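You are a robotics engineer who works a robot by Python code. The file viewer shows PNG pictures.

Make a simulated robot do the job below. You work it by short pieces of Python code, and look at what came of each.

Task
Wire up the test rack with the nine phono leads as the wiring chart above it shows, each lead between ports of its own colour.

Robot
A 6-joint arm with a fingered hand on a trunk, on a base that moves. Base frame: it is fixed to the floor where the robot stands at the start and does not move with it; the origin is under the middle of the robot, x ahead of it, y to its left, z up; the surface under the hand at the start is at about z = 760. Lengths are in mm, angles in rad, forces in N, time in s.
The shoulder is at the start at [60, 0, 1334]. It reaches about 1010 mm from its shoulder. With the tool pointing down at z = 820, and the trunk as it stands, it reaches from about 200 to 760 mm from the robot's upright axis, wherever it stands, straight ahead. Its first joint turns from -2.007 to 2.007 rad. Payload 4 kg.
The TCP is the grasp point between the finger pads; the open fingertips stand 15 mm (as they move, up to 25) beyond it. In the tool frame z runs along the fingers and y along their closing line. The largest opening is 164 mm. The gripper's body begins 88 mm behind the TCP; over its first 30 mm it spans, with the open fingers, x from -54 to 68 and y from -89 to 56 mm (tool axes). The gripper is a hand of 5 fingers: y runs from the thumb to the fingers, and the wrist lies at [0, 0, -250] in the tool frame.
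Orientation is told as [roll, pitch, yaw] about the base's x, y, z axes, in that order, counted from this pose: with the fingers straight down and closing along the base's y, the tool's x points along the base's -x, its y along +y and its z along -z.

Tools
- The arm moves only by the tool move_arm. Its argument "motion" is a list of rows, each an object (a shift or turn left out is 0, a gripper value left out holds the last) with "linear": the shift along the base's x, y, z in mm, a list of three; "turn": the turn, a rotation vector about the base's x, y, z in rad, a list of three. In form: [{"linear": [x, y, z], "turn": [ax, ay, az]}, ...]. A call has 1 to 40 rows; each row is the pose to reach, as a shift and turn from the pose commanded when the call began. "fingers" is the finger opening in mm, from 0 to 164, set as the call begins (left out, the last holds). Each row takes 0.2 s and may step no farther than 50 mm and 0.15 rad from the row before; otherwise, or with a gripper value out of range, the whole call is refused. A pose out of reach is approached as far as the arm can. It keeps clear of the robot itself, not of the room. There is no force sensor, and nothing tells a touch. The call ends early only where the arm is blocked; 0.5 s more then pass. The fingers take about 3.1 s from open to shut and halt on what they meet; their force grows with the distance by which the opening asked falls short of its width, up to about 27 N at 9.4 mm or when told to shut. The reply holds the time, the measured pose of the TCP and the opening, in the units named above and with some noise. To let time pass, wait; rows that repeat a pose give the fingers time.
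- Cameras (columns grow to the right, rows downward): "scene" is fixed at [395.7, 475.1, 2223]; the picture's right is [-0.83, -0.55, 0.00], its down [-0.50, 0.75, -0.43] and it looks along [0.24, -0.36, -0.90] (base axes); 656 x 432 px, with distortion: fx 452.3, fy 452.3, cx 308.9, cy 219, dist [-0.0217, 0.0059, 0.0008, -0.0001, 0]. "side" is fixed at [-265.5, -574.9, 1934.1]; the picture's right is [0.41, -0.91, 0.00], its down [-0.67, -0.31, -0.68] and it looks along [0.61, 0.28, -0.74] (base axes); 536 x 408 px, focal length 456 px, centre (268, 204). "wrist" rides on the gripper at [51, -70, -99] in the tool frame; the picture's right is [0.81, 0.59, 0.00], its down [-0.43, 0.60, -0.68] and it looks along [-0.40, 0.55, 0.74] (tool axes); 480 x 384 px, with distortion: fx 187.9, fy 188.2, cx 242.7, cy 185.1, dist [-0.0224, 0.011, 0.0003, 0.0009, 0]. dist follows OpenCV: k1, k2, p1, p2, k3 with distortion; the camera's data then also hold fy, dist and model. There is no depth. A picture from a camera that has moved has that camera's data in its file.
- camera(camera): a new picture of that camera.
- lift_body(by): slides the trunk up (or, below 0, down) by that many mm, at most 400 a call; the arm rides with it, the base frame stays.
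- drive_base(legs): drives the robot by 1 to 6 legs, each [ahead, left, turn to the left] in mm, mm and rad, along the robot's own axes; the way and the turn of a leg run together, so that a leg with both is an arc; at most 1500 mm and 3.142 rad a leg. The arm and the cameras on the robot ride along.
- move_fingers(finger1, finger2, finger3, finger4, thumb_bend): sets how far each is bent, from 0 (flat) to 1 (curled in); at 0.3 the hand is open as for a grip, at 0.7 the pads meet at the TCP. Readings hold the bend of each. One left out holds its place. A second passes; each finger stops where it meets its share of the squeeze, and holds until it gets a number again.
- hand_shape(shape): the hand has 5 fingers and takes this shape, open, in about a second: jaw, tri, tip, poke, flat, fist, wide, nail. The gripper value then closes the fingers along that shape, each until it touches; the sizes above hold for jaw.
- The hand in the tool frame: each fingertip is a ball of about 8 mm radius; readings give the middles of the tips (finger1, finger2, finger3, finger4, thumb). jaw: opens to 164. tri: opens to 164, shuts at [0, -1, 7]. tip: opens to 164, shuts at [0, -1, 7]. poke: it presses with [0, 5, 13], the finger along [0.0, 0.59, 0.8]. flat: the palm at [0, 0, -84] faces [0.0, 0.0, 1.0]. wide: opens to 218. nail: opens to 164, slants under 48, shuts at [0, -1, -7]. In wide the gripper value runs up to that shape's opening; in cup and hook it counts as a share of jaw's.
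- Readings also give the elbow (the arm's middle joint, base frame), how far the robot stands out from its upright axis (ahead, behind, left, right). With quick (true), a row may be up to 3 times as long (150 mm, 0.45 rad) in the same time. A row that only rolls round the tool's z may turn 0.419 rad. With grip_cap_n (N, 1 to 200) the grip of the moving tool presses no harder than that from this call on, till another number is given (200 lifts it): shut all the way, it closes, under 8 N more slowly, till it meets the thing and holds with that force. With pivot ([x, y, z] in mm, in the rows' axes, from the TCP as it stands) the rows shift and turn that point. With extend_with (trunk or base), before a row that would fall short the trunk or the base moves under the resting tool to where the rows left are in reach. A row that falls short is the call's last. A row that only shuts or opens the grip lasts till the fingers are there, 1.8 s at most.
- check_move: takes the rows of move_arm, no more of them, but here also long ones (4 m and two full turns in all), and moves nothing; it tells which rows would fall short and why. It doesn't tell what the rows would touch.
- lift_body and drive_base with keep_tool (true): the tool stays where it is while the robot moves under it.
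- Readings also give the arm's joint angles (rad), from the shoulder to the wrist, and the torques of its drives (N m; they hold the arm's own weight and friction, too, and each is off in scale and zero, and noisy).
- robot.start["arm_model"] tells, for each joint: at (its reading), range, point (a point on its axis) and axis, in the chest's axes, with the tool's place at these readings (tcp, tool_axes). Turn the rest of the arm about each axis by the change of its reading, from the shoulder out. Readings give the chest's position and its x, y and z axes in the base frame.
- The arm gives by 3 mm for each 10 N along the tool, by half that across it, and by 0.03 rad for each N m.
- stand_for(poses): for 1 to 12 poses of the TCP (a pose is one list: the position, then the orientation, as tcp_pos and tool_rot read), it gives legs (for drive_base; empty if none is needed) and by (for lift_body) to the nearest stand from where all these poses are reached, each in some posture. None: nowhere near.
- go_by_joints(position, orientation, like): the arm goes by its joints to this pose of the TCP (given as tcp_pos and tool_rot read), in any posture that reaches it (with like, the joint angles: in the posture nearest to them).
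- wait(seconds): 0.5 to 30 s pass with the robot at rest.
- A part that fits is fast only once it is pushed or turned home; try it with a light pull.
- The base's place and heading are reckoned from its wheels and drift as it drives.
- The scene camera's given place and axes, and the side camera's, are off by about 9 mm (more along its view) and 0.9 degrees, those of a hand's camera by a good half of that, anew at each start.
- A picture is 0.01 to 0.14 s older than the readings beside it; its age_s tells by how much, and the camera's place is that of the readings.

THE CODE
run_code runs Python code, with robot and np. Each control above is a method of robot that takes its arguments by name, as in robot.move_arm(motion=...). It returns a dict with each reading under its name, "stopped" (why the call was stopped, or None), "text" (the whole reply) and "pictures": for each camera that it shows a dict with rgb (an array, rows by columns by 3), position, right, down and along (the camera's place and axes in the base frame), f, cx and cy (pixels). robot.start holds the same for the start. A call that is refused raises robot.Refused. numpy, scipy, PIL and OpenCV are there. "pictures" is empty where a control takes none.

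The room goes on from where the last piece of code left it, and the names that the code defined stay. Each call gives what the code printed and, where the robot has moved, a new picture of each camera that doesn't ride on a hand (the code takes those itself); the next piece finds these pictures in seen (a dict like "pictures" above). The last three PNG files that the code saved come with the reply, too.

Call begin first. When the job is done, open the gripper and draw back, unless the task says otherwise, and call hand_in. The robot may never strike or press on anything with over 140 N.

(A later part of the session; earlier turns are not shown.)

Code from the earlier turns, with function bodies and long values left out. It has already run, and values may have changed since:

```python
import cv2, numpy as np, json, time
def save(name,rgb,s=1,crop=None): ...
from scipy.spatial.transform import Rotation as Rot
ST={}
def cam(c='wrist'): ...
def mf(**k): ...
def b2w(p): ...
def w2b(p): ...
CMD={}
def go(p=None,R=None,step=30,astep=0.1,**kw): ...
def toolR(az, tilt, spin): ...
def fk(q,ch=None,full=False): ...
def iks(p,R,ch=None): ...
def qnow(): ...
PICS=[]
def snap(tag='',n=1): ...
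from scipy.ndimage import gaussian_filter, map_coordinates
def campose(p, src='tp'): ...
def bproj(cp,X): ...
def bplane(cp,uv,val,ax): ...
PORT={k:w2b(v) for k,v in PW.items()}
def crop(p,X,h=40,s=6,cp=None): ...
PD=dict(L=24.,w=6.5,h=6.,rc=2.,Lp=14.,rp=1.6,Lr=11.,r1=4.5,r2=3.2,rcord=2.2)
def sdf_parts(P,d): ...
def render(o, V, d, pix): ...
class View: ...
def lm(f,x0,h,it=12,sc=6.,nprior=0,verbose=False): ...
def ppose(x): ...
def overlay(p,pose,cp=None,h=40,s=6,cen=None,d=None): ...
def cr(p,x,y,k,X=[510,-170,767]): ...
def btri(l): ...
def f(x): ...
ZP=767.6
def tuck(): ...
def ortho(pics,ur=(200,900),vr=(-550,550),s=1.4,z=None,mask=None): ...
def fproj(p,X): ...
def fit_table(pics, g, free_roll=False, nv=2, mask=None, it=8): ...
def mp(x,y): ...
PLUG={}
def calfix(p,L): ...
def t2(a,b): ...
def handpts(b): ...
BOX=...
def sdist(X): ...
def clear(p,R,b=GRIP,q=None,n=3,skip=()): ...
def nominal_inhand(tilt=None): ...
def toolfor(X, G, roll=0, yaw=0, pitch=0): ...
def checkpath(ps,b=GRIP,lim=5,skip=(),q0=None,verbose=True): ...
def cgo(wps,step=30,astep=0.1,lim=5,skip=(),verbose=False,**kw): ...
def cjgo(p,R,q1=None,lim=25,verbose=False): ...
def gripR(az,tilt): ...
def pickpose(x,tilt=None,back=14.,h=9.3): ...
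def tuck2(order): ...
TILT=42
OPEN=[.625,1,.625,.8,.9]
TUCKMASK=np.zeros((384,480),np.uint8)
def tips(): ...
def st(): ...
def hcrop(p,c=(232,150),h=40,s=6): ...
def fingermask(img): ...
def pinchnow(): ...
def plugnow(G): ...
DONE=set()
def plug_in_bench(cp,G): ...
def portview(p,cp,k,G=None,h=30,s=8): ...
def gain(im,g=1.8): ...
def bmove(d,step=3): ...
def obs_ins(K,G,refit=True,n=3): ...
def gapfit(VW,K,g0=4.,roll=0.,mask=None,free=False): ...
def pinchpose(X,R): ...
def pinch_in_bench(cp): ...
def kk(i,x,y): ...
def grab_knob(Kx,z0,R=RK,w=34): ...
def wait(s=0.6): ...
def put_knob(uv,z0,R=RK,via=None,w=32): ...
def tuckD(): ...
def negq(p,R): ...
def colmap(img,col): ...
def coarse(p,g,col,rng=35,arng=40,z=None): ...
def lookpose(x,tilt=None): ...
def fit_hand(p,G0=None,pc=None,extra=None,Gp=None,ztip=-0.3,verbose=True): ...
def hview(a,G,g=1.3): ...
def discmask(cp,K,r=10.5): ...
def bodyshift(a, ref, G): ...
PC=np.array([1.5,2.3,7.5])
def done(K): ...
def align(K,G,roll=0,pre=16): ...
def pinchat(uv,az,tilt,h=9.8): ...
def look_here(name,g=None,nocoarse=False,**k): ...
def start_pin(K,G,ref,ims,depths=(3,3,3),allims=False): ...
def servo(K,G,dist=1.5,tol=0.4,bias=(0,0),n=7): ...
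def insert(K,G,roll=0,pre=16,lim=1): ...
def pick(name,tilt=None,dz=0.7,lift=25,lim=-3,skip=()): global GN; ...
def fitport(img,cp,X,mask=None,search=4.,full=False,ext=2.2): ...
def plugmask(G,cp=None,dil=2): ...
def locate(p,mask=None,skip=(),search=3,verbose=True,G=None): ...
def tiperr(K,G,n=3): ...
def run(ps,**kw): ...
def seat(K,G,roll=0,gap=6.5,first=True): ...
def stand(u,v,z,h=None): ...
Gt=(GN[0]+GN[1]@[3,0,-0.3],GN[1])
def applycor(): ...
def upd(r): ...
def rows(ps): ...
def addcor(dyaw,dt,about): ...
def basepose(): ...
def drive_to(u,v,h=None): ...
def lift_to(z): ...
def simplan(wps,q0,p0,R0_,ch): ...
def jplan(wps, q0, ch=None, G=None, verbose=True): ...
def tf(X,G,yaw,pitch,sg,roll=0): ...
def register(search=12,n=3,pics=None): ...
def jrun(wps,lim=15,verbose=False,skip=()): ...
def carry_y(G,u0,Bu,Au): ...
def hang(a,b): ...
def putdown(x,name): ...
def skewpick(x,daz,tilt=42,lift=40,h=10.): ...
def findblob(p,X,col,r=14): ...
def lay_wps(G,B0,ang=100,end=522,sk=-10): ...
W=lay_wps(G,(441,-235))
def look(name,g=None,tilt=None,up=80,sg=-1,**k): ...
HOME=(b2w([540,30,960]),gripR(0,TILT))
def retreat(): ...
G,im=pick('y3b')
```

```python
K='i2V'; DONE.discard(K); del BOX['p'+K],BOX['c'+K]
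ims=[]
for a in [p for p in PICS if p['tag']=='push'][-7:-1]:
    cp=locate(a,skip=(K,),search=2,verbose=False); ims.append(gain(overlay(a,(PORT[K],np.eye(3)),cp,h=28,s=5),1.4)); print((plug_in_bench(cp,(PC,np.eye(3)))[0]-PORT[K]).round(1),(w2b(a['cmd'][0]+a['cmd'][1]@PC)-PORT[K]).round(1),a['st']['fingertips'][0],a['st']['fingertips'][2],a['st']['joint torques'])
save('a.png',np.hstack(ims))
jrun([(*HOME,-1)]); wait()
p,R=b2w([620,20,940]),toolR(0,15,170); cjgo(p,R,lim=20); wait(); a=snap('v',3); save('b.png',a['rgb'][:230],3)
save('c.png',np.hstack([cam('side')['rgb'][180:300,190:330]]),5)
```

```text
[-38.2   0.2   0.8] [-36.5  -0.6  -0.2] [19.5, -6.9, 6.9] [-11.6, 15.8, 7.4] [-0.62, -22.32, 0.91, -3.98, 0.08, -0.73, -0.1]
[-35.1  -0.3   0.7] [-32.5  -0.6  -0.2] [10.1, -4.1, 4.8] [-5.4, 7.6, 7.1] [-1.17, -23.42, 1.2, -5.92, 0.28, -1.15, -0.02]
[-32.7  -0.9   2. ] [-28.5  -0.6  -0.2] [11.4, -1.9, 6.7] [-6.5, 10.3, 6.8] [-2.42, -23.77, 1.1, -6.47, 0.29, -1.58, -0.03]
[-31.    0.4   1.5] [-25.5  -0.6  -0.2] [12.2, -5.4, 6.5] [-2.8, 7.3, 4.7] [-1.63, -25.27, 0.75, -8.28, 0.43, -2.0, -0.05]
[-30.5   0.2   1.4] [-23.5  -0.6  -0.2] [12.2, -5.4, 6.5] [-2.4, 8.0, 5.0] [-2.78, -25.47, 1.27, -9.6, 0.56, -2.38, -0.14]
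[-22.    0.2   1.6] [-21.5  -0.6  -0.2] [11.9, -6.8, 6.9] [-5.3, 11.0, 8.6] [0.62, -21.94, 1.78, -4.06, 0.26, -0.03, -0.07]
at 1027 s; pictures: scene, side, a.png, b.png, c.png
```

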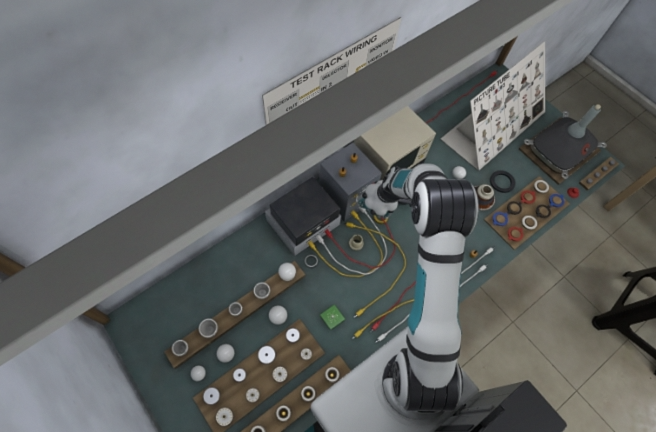

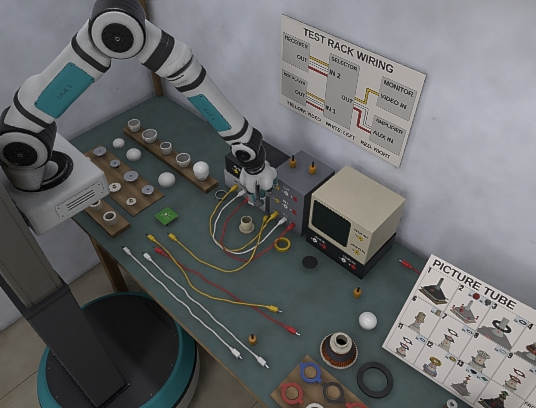

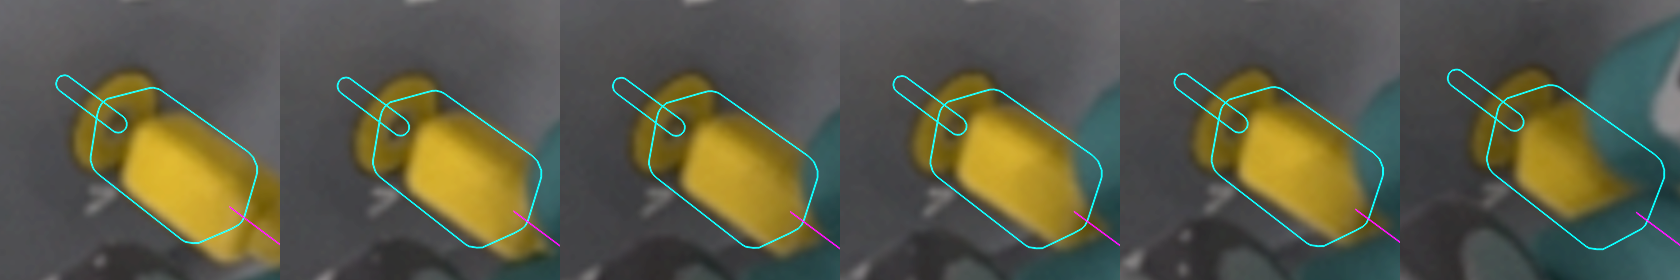

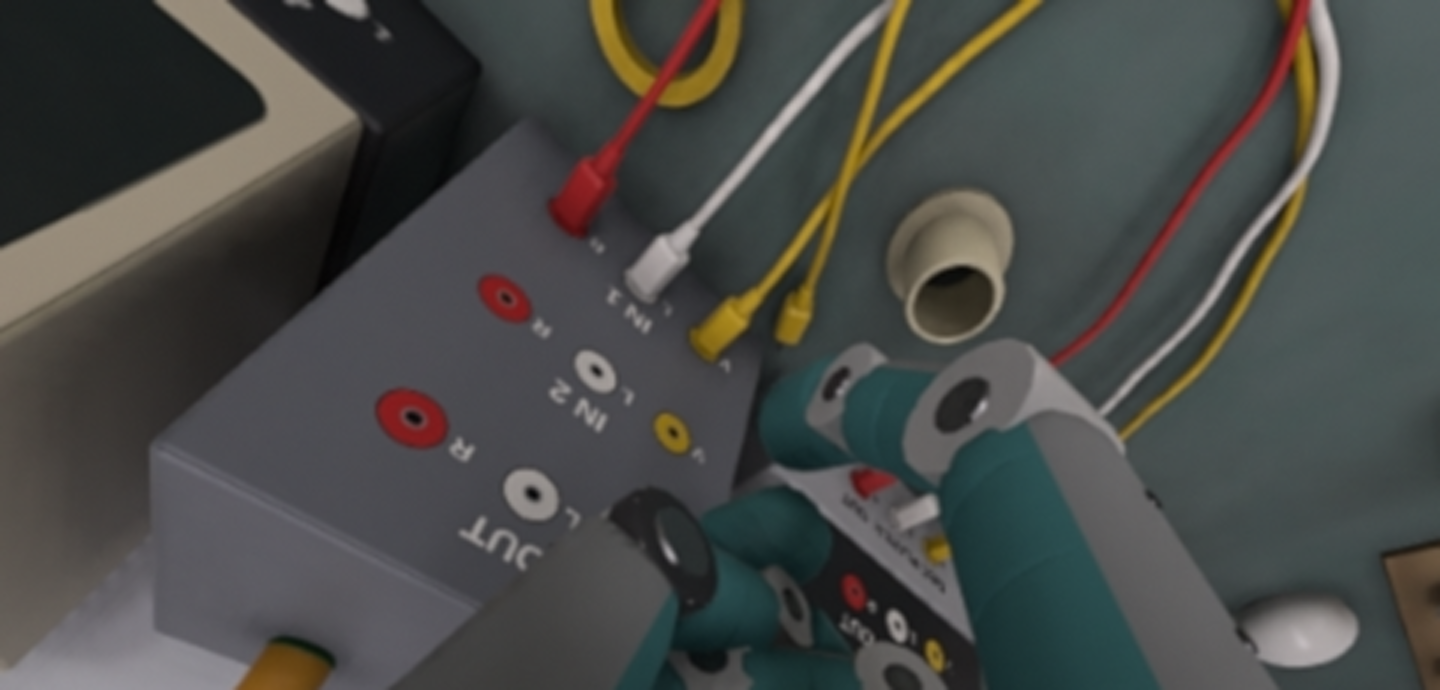

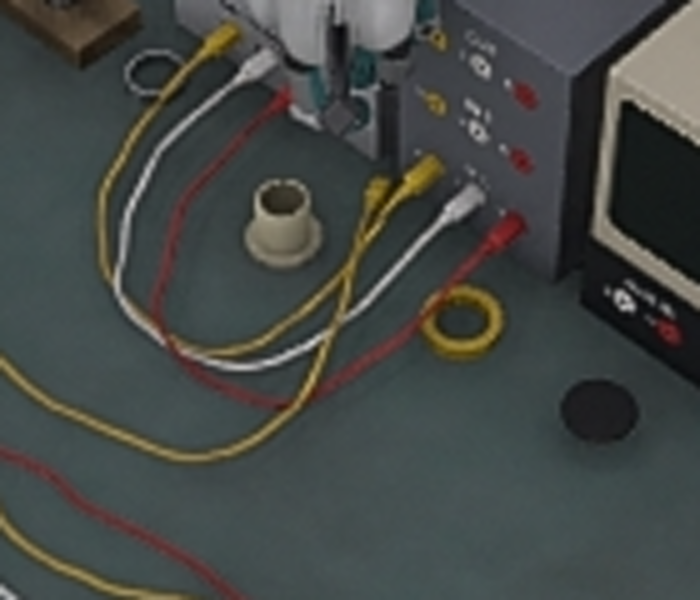

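```python
def present(a,cp,Pg,col):
    P=Pg[0]+np.array([[x,y,6.5] for x in(-10,-14,-18) for y in(-2,0,2)])@Pg[1].T; uv=bproj(cp,P)
    c=np.stack([map_coordinates(a['rgb'][...,i].astype(float),[uv[:,1],uv[:,0]],order=1) for i in range(3)],1).mean(0)
    P=Pg[0]+np.array([[0,-15,12],[0,-17,0],[0,0,30]]); uv=bproj(cp,P); bg=np.median([a['rgb'][int(y),int(x)].mean() for x,y in uv])
    return {'V':c[0]>1.6*c[2] and c[1]>1.3*c[2],'R':c[0]>1.6*c[1],'L':c.min()>max(bg*1.1,90)}[col]
def wiggle(r=1.3):
    p=CMD['p'].copy(); run([(p+b2w([0,r*np.cos(t),r*np.sin(t)]),CMD['R']) for t in np.arange(0,2*np.pi,np.pi/4)]+[(p,CMD['R'])])
def seat(K,G,roll=0,gap=6.5,first=True):
    if first: bmove([-2.,0,0])
    up=np.array([0,-np.sin(np.radians(roll)),np.cos(np.radians(roll))]); tgt=PORT[K]+[-(gap+24.4+7.5),0,0]+0.8*up
    Rr=Rot.from_euler('x',roll,degrees=True).as_matrix(); ims=[]
    def pc(): 
        a=snap('push',2); cp=locate(a,skip=(K,),search=2,verbose=False); return plug_in_bench(cp,(PC,np.eye(3)))[0],a,cp
    def force(t0):
        _,_,pts,axs=fk(qnow(),None,True); J=np.array([np.cross(axs[i],CMD['p']-pts[i])@b2w([1,0,0])/1000 for i in (0,1,3,4,5)]); w=1/np.array([.5,.8,.5,.1,.15])**2
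        return float((J*w)@(np.array(ST['joint torques'])-t0)[[0,1,3,4,5]]/((J*w)@J))
    mf(finger1=.64,finger3=.64)
    for attempt in range(3):
        x,a,cp=pc(); bmove(tgt-x,step=5); wait()
        for j in range(3):
            x,a,cp=pc()
            if np.linalg.norm((tgt-x)[1:])<0.6: break
            bmove((tgt-x)*[0,.6,.6]); wait()
        out=['behind %s'%(x-PORT[K]).round(1)]
        ims=[gain(overlay(a,(PORT[K],Rr),cp,h=24,s=8),1.4)]
        mf(finger1=.69,finger3=.69); mf(finger1=.71,finger3=.71); t0=np.array(ST['joint torques']); p0=CMD['p'].copy(); x0=x.copy(); home=False; wg=0
        for i,d in enumerate([4,3,2,2,2,2,2,2]):
            bmove([d,0,0],step=1.5); wait(); x,a,cp=pc(); xf=pinch_in_bench(cp)-PORT[K]; F=force(t0)
            if F>7 and xf[0]<-30:
                wiggle(); wait(); x,a,cp=pc(); xf=pinch_in_bench(cp)-PORT[K]; F=force(t0); out.append('wig')
            Ft=np.array(ST['fingertips']); sep=np.linalg.norm(Ft[0]-Ft[2]); out.append('%s F%.0f s%.0f'%(xf.round(1),F,sep))
            if sep>22.5 and xf[0]>-30: out.append('SLIPPED'); break
            if i>=2 and xf[0]>-29.3 and F>5: home=True;break
            if F>12.5: break
        print(' | '.join(out))
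        give=w2b(CMD['p']-p0)[0]-(x-x0)[0]; bmove([-max(give-1,0),0,0]); mf(finger1=.64,finger3=.64)
        if home: break
    go(p0+b2w([-2,0,0]+3*up),None,step=6); go(p0+b2w([-6,0,0]+16*up),None,step=6); go(p0+b2w([-35,0,0]+34*up),None,step=10); wait()
    a=snap('after',4); cp=locate(a,skip=(K,),verbose=False); Pg=gapfit([(a,cp)],K,1,roll); ims.append(gain(overlay(a,Pg,cp,h=24,s=8),1.4))
    if not present(a,cp,Pg,K[-1]): print('NOT PRESENT?'); Pg=(Pg[0]-[99,0,0],Pg[1])
    return ims,Pg
jrun([(*HOME,-1)])
save('b.png',look('y3a',np.array([400,235,np.radians(92)]),rng=20),1.2)
```

```text
y3a [352.715 269.694   1.629] 93.4 was [400.    235.      1.606] 3.0 1
[(-0.2, 'table', 17), (20.2, 'pcb', 11), (86.6, 'board3', 61)]
at 1037 s; pictures: scene, side, b.png
```

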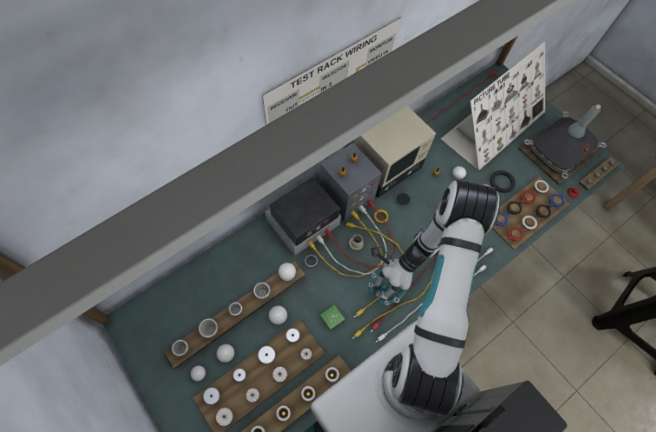

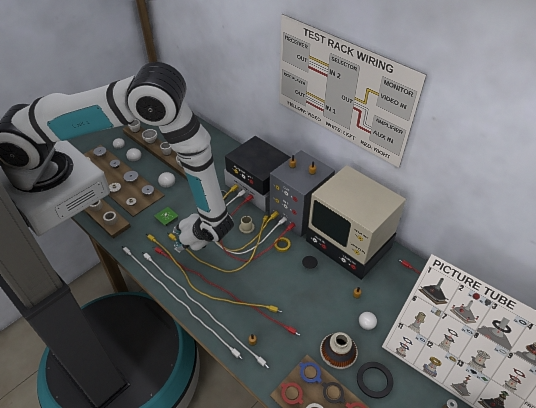

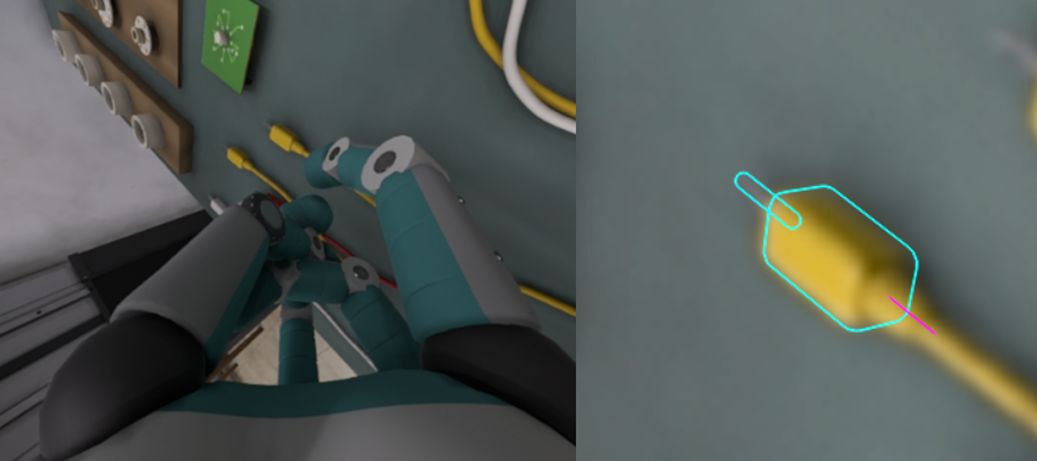

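```python
def coarse(p,g,col,rng=30,arng=40,z=None):
    cp=campose(p); m=colmap(p['rgb'],col).astype(np.float32); ok=(1-TUCKMASK).astype(np.float32)
    n=rng+55; du=np.arange(-n,n+1.); best=(-1e9,)
    T=np.zeros((25,75),np.float32)-0.7; xs=np.arange(75)-50; ys=np.arange(25)-12
    T[np.ix_(np.abs(ys)<=7,np.abs(xs)<=12)]=1; T[np.ix_(np.abs(ys)<=4,(xs<-12)&(xs>-24))]=1; T[np.ix_(np.abs(ys)<=2,(xs<=-24))]=1; T[np.ix_(np.abs(ys)<=2,(xs>13))]=-0.2; T[np.ix_(np.abs(ys)>2,xs<-30)]=0
    for da in np.arange(-arng,arng+1,4):
        a=g[2]+np.radians(da); e=np.array([np.cos(a),np.sin(a)]);l=np.array([-e[1],e[0]])
        XY=np.array(g[:2])+du[None,:,None]*e+du[:,None,None]*l; X=np.concatenate([XY,np.full(XY.shape[:2]+(1,),z or ZP)],-1); uv=bproj(cp,X).astype(np.float32)
        I=cv2.remap(m*ok,uv[...,0],uv[...,1],cv2.INTER_LINEAR); S=cv2.matchTemplate(I,T,cv2.TM_CCORR)
        D=np.hypot(du[12:12+S.shape[0],None],du[None,50:50+S.shape[1]]); S=np.where(D<=rng,S-0.5*D,-1e9); i,j=np.unravel_index(S.argmax(),S.shape)
        if S[i,j]>best[0]: best=(S[i,j],*XY[i+12,j+50],a)
    return np.array(best[1:]),best[0]
PLUG['y2a']=PLUG['y3a'].copy()
g=np.array([400,222,np.radians(92)]); cgo([lookpose(g)]); wait(); im=look_here('y3a',g,rng=20); save('b.png',im)
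assert np.linalg.norm(PLUG['y3a'][:2]-g[:2])<20
G,im=pick('y3a'); STEP=18
jrun([tf([425,190,870],G,65,0,-1),tf([500,50,985],G,15,0,-1),tf([560,-20,1110],G,-30,3,-1),tf([620,-15,1210],G,-33,3,1),tf([670,-5,1300],G,-30,0,1),tf([655,0,1380],G,-30,0,1)],verbose=True); wait(2)
```

```text
y3a [400.135 224.336   1.589] 91.0 was [400.    222.      1.606] 3.1 1
tips down [[421.3, 221.0, 770.3], [379.3, 219.4, 770.1]]
bend [0.67, 1.0, 0.68, 0.82, 0.97] f1,f3 [10.8, -4.6, 8.1] [-8.0, 9.5, 8.0] err [-1.1 -0.9 -0.3] [-0. -0.  3.]
inhand: pinch at [-13.96   1.19   4.53] rpy [-3.1 -1.4 -0.5] tip [16.35 -1.37 -0.48] px [226.41 139.71] rms 4.1
   [417. 175. 882.] [ 0.96  0.86  2.2  -2.25 -0.76 -2.33] m 0.37 elbow [ 318.   82. 1472.]
   [483.  46. 997.] [ 1.07  0.52  2.29 -1.8  -0.72 -1.93] m 0.27 elbow [ 252.  139. 1558.]
   [ 546.  -11. 1123.] [ 0.8   0.15  2.33 -1.75 -0.23 -0.96] m 0.24 elbow [ 216.  259. 1615.]
   [ 606.   -6. 1223.] [ 0.67  0.05  2.13  0.35  0.32 -2.9 ] m 0.11 elbow [ 198.  289. 1622.]
   [ 655.    4. 1312.] [ 0.6   0.02  1.95  0.23  0.48 -2.75] m 0.25 elbow [ 192.  298. 1623.]
   [ 640.    9. 1392.] [ 0.61 -0.07  1.84  0.18  0.67 -2.7 ] m 0.25 elbow [ 166.  316. 1626.]
at 1065 s; pictures: scene, side, b.png, c.png
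```

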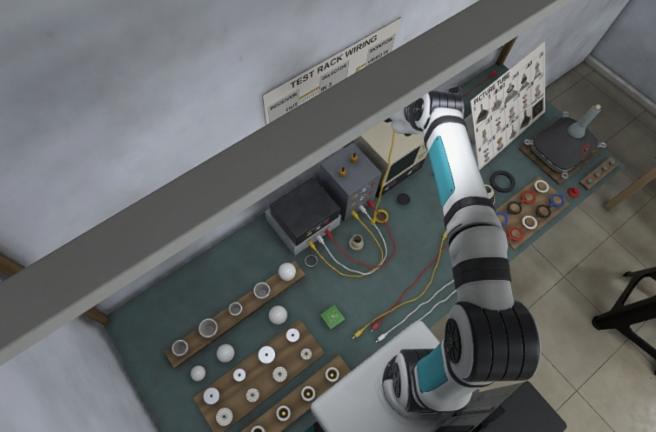

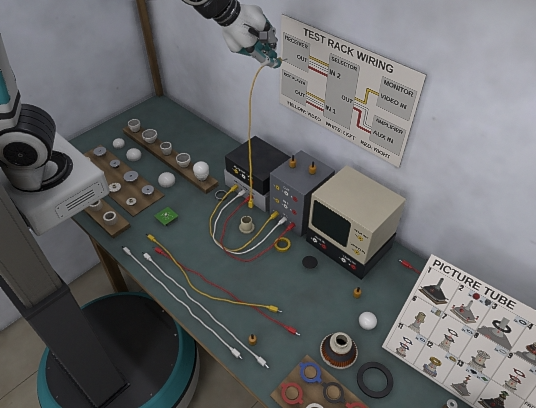

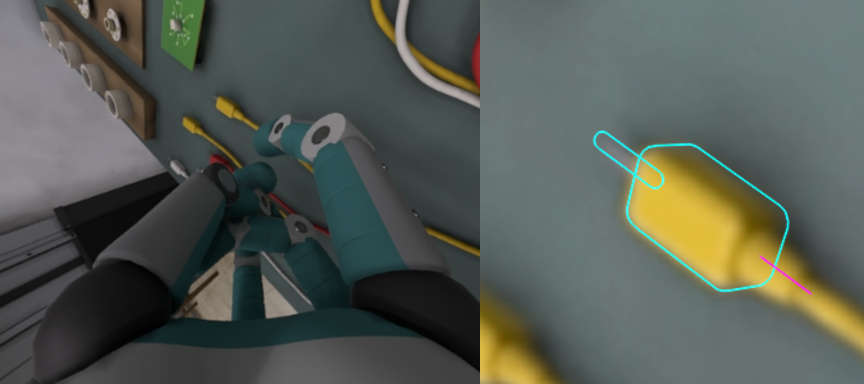

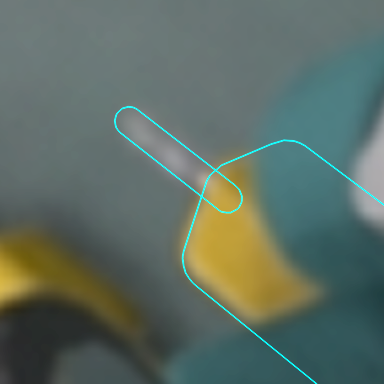

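```python
jrun([tf([530,-290,1340],G,-53,0,1)],lim=12); wait(3)
def lay_wps(G,B0,ang=100,end=522):
    d=np.array([np.cos(np.radians(ang)),np.sin(np.radians(ang))]); W=[]
    for s,z,hd,pt,sg in [(0,1285,-54,0,1),(15,1250,-54,0,1),(80,1195,-52,2,1),(190,1088,-45,0,-1),(300,972,10,0,-1),(398,868,60,0,-1)]:
        xy=np.array(B0)+d*s+70*np.array([np.cos(np.radians(hd)),np.sin(np.radians(hd))]); W.append(tf([*xy,z],G,hd,pt,sg))
    W.append(tf([*(np.array(B0)+d*end),800],G,ang-5,0,-1)); return W
jrun(lay_wps(G,(505,-285),101),lim=10); wait(1)
putdown([406,215,np.radians(95)],'y3a'); cgo([(CMD['p']+[0,0,80],None)])
STEP=25
jrun([tf([520,100,1000],Gt,10,0,-1),tf([600,200,1080],Gt,-10,20,1)])
def reg_here(views):
    RP=[]
    for v in views:
        p,R=b2w(v[0]),toolR(*v[1:]); s=[q for q in iks(p,R) if abs(q[4])<1.6]; jrun([(p,R,np.sign(s[0][5]))],lim=20); wait(); RP.append(snap('reg',3))
    register(pics=RP); return RP
lift_to(1333); drive_to(20,85); print(w2b(CMD['p']))
RP=reg_here([([590,200,960],0,25,170),([590,90,960],0,25,150),([590,-70,960],0,25,150)])
HOME=(b2w([540,60,960]),gripR(0,TILT)); jrun([(*HOME,-1)])
save('b.png',ortho([cam('side')],ur=(221,720),vr=(-349,400),s=1.2))
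```

```text
base [19.121 91.335 -0.284] -0.3445056073537329 None
[ 509.001  -35.33  1158.916]
reg [-1.025 -2.072  0.535  0.006] sd [0.281 0.137 0.221 0.001] 15 med res 0.11 max 0.46
at 1127 s; pictures: scene, side, b.png
```

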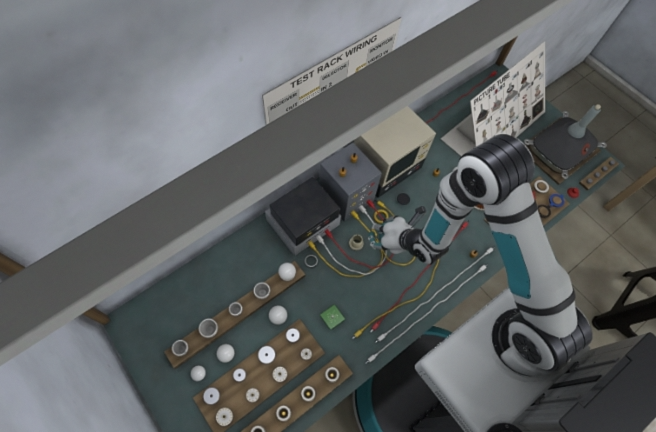

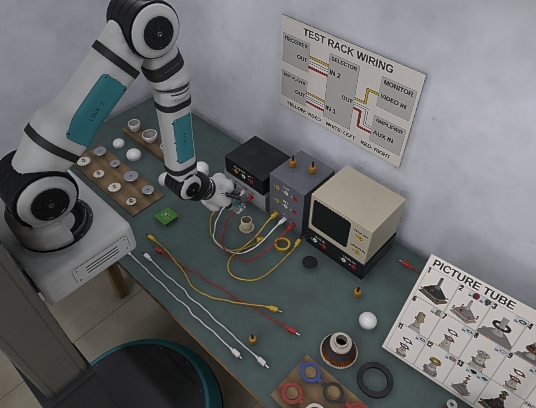

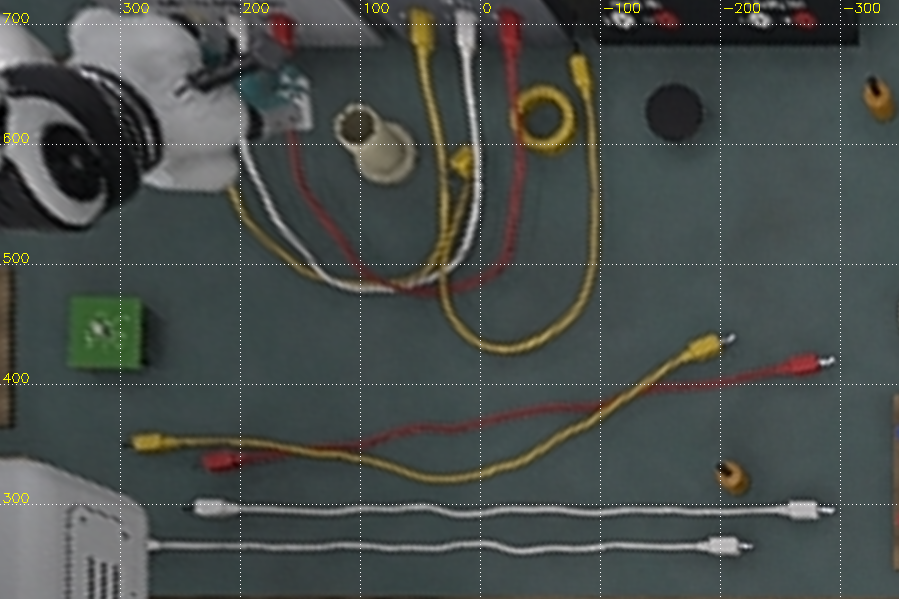

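```python
SV=[]
for v in [([640,-90,900],0,10,170),([580,10,900],0,10,150),([540,-90,900],0,0,126)]:
    cjgo(b2w(v[0]),toolR(*v[1:]),lim=8); wait(); SV.append(snap('sv',3))
save('a.png',ortho(SV,ur=(401,700),vr=(-249,150),s=3))
```

```text
Traceback (most recent call last):
  File "code85", line 4, in <module>
    cjgo(b2w(v[0]),toolR(*v[1:]),lim=8); wait(); SV.append(snap('sv',3))
    ~~~~^^^^^^^^^^^^^^^^^^^^^^^^^^^^^^^
  File "code24", line 17, in cjgo
    if w[0]<lim: raise RuntimeError('jpath %s'%(w,))
                 ^^^^^^^^^^^^^^^^^^^^^^^^^^^^^^^^^^^
RuntimeError: jpath (-1.0, 'sel', 41)
at 1127 s; pictures: none, as the robot has not moved
```

```python
SV=[]
for v in [([610,-90,910],0,10,170),([580,10,900],0,10,150),([540,-90,900],0,0,126)]:
    cjgo(b2w(v[0]),toolR(*v[1:]),lim=8); wait(); SV.append(snap('sv',3))
save('a.png',np.hstack([ortho([p],ur=(401,699),vr=(-199,99),s=2) for p in SV]))
```

```text
at 1135 s; pictures: scene, side, a.png
```

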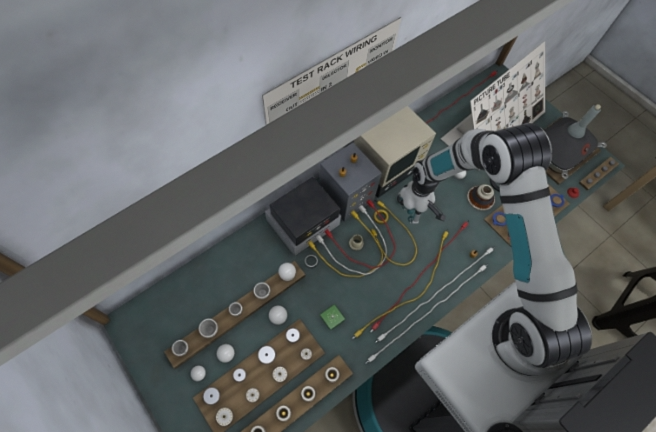

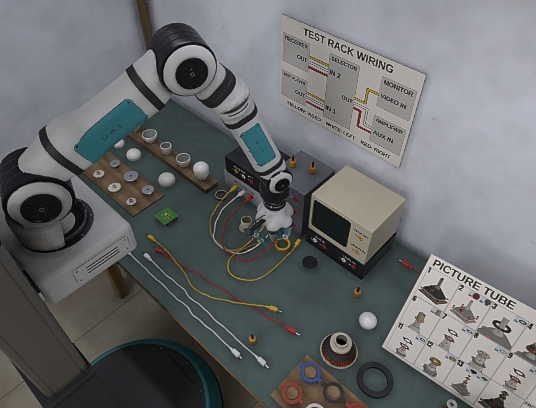

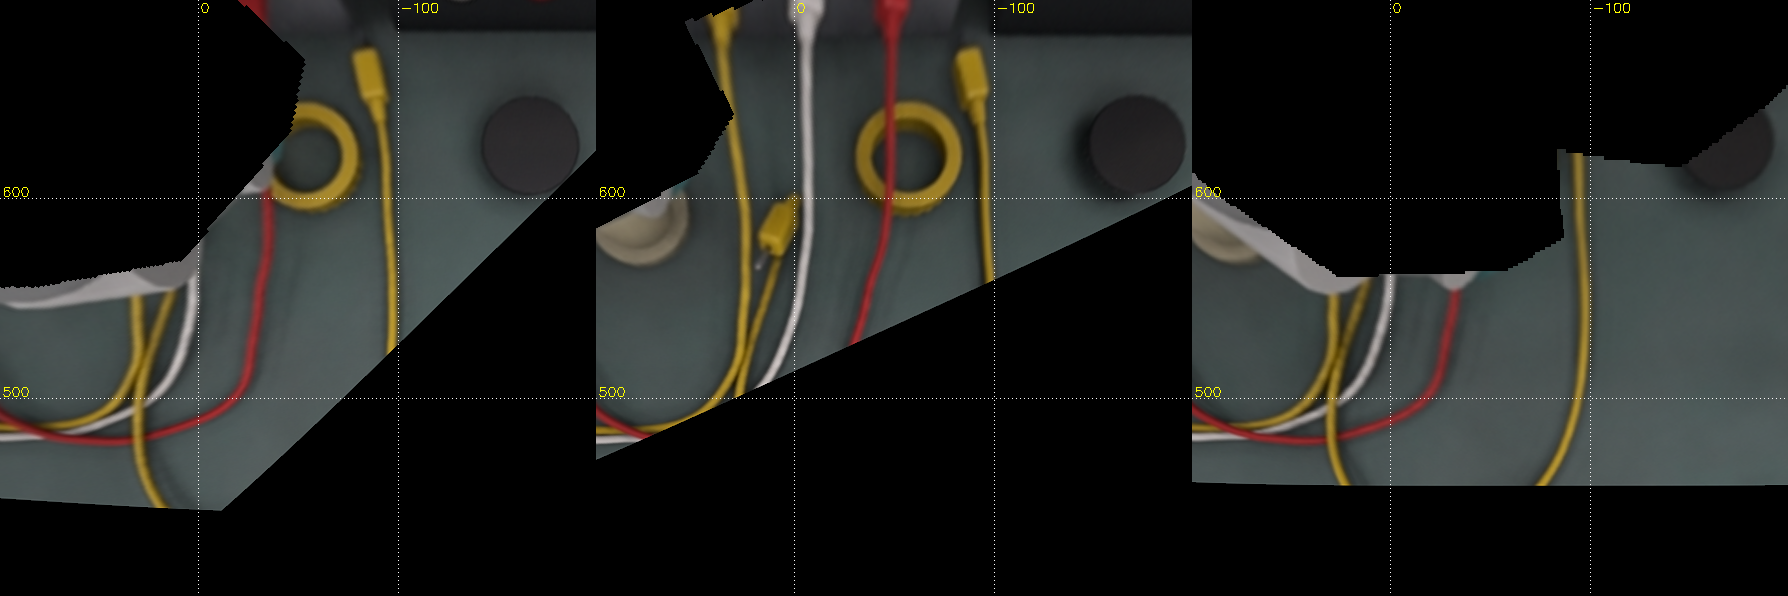

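```python
p,R=pinchat([560,-96.5],0,35,h=9.2); print(clear(p,R,[.65,1,.65,.8,.9]))
jrun([(p+[0,0,70],R,-1)],lim=10); mf(finger1=.65,finger3=.65)
cgo([(p,R)],step=8,lim=-1); wait(); mf(finger1=.68,finger3=.68); bmove([0,0,-1.5]); mf(finger1=.705,finger3=.705); st(); print(tips().round(1).tolist())
a=snap('d',2); p0=CMD['p'].copy()
cgo([(p0+b2w([-20,-25,0]),None)],step=5,lim=-4); wait(); b=snap('d',2)
cgo([(p0+b2w([-70,-75,0]),None)],step=6,lim=-4); wait(); c=snap('d',2); st()
save('a.png',np.hstack([x['rgb'][:230,80:380] for x in (a,b,c)]),2)
```

```text
[(0.9, 'table', 17), (29.6, 'yring', 53), (49.4, 'disc', 17)]
bend [0.69, 1.0, 0.7, 0.82, 0.98] f1,f3 [9.3, -2.4, 6.7] [-5.1, 6.8, 7.1] err [1.8 1.4 1.5] [1. 1. 2.]
[[562.6, -104.0, 771.2], [563.6, -87.0, 771.5]]
bend [0.69, 1.0, 0.7, 0.82, 0.96] f1,f3 [9.3, -2.4, 6.7] [-5.1, 6.8, 7.1] err [-1.   1.8  0.5] [1. 1. 2.]
at 1152 s; pictures: scene, side, a.png
```

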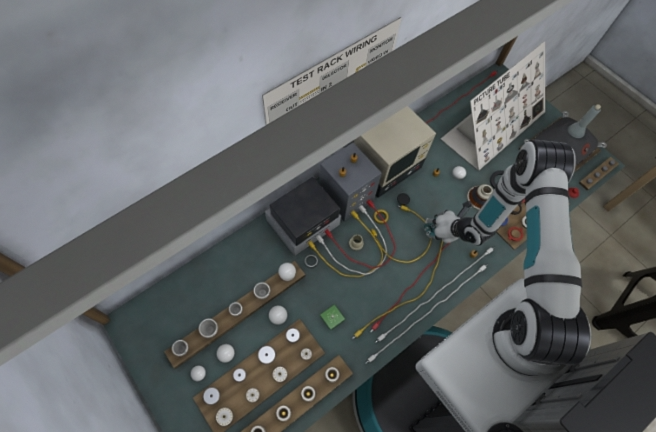

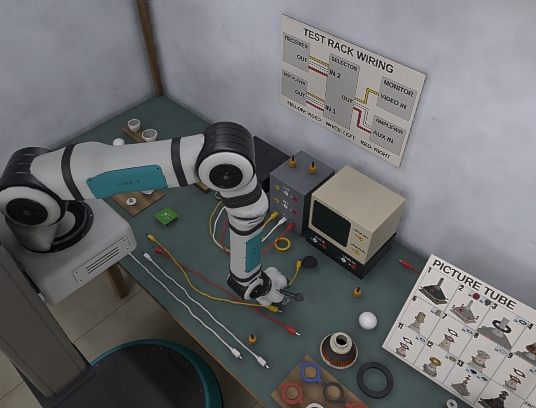

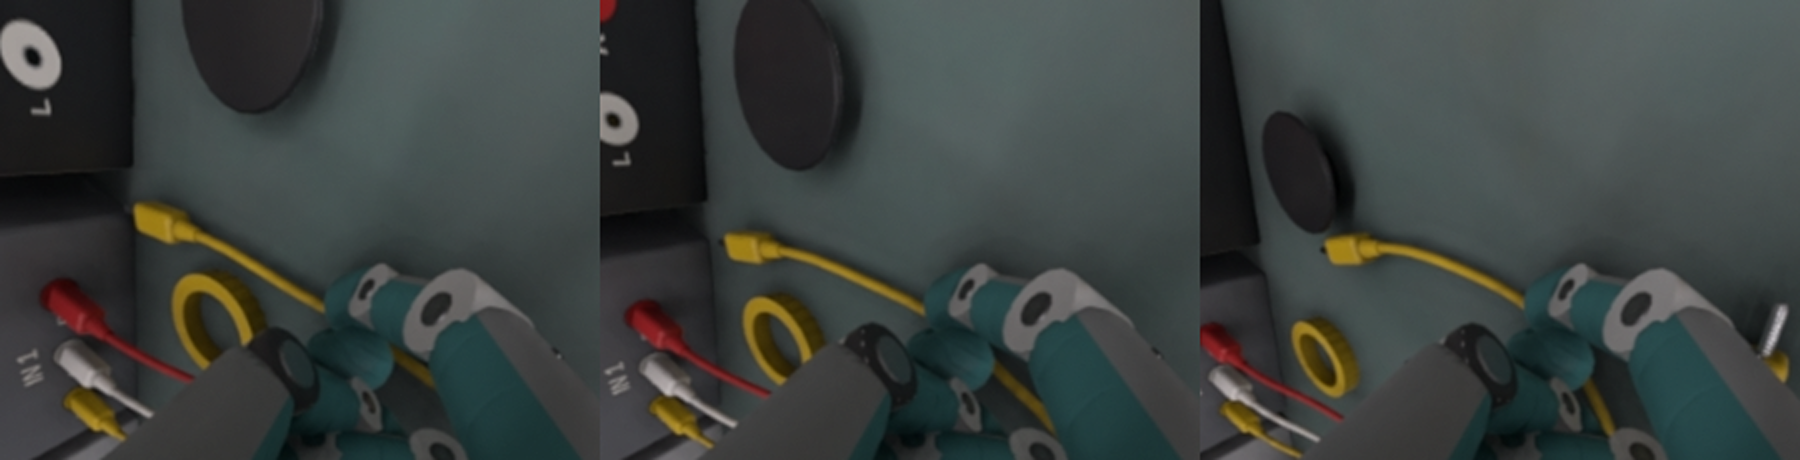

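```python
cgo([(p0+b2w([-80,-72,14]),None),(p0+b2w([-115,-55,14]),None)],step=6,lim=-4); wait(); mf(finger1=.65,finger3=.65); cgo([(CMD['p']+[0,0,50],None)],step=10); mf(finger1=.63,finger3=.63)
g=np.array([545,-135,np.radians(20)]); cgo([lookpose(g)]); wait(); save('b.png',look_here('y3b',g,rng=30,arng=50),1.2); print(clear(*pickpose(PLUG['y3b']),OPEN))
```

```text
y3b [ 555.499 -155.827    0.287] 16.4 was [ 545.    -135.       0.349] 12.0 4
[(-0.2, 'table', 17), (34.3, 'disc', 17), (74.1, 'yring', 53)]
at 1160 s; pictures: scene, side, b.png
```

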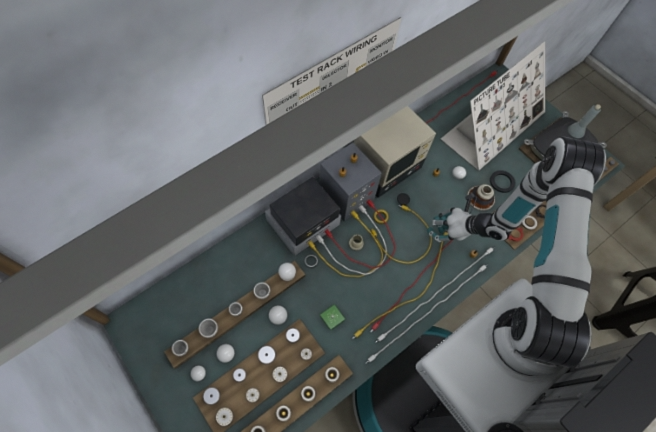

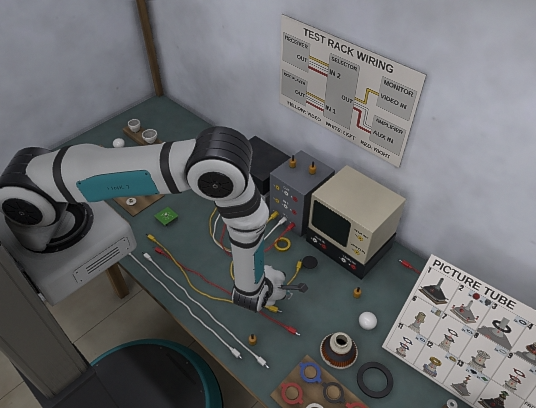

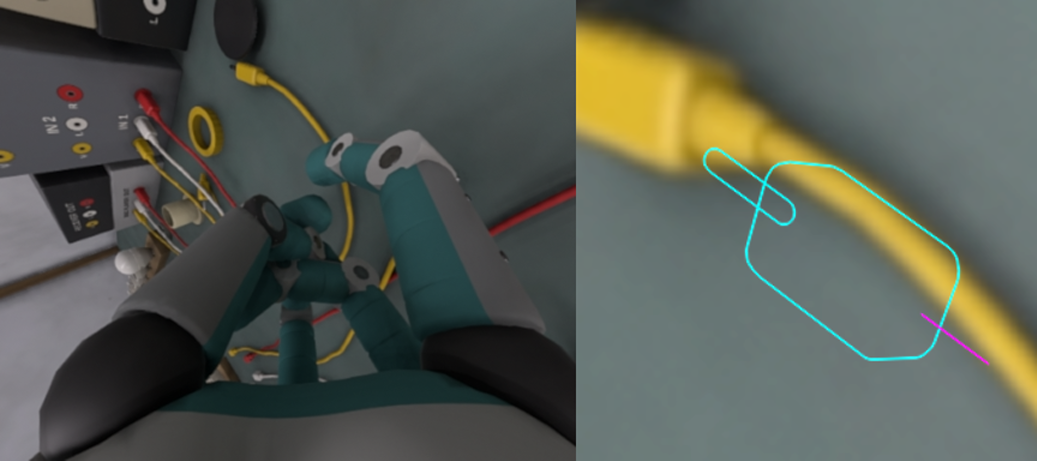

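```python
import inspect
print(PD)
m=ortho([cam('side')],ur=(221,720),vr=(-349,400),s=1.2); save('a.png',m)
save('b.png',cam('wrist')['rgb'],2)
save('c.png',cam('scene')['rgb'],2)
```

```text
{'L': 24.4, 'w': 6.6, 'h': 6.5, 'rc': 3.0, 'Lp': 14.2, 'rp': 1.35, 'Lr': 11.0, 'r1': 4.7, 'r2': 3.15, 'rcord': 2.2}
at 1160 s; pictures: a.png, b.png, c.png
```

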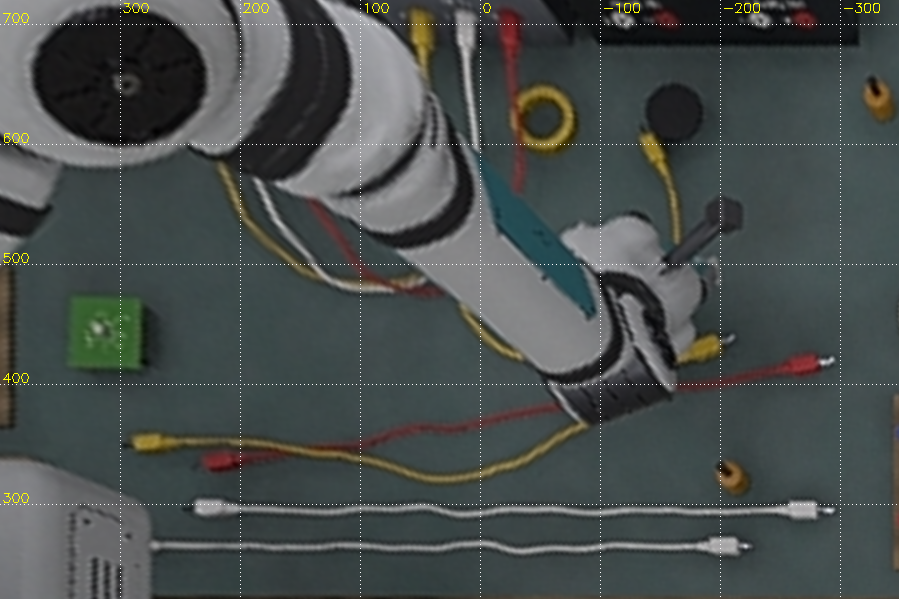

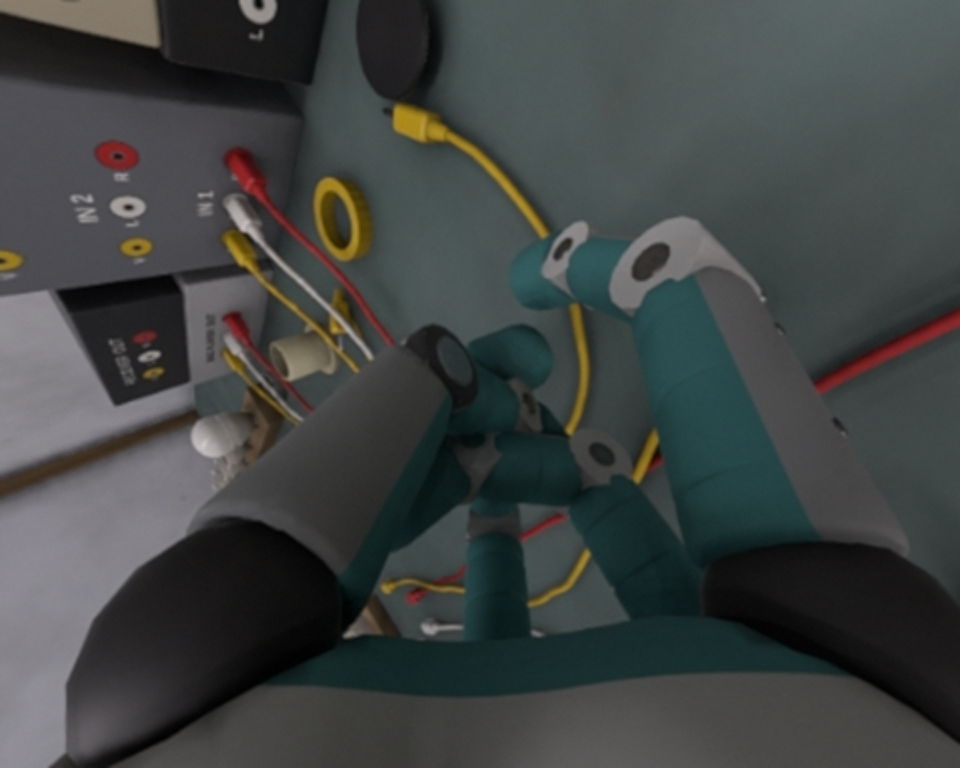

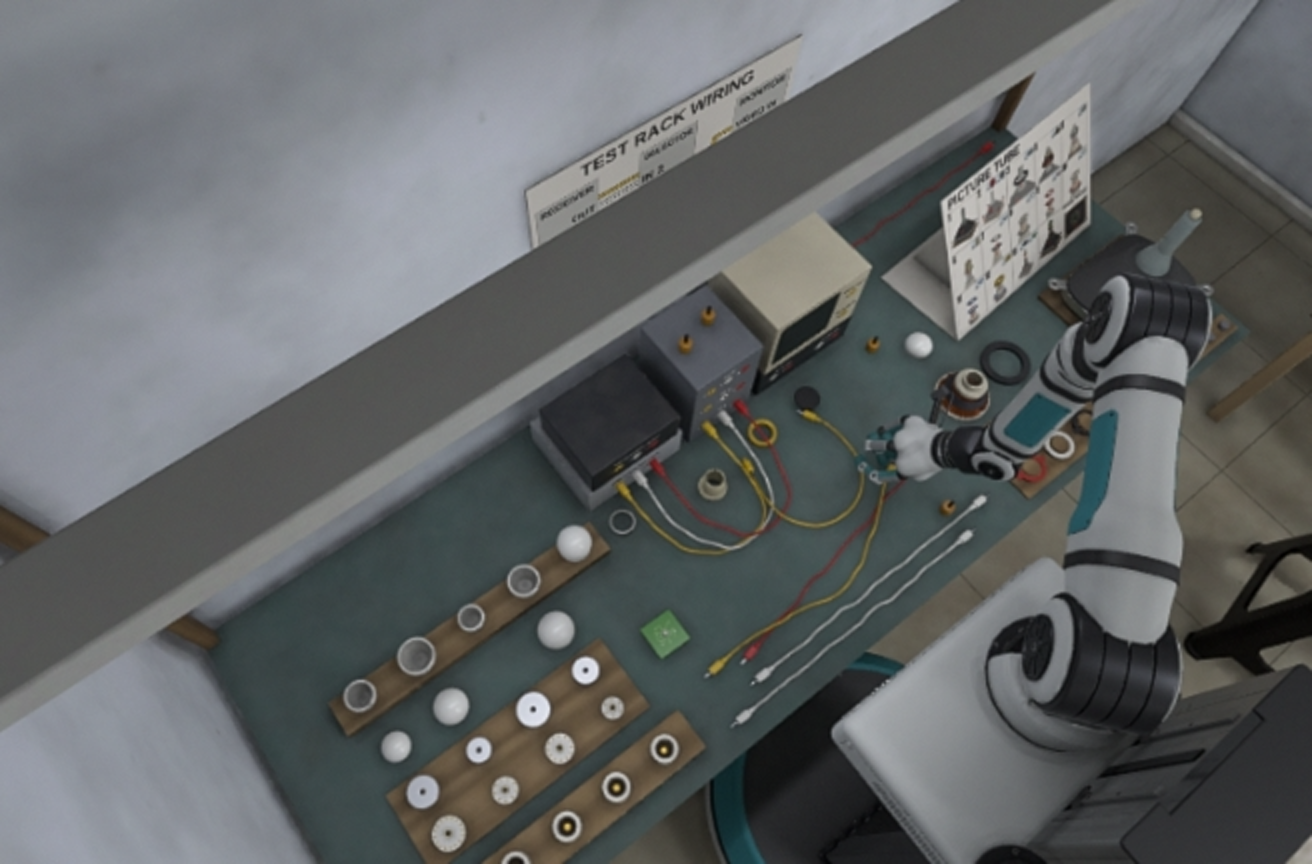

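```python
a0=snap('m',2)
cgo([(CMD['p']+b2w([-20,0,70]),None)],lim=10)
P=[a0]
for X,az in (([470,-60,900],20),([480,30,900],20)):
    R=gripR(az,30); jrun([(b2w(X),R,-1)],lim=15); wait(); P.append(snap('m',3))
m=ortho(P,ur=(351,700),vr=(-249,250),s=2); save('a.png',m)
save('b.png',np.hstack([P[1]['rgb'],P[2]['rgb']]),1.5)
m=ortho([cam('scene')],ur=(351,700),vr=(-249,250),s=2); save('c.png',m)
```

```text
at 1165 s; pictures: scene, side, a.png, b.png, c.png
```

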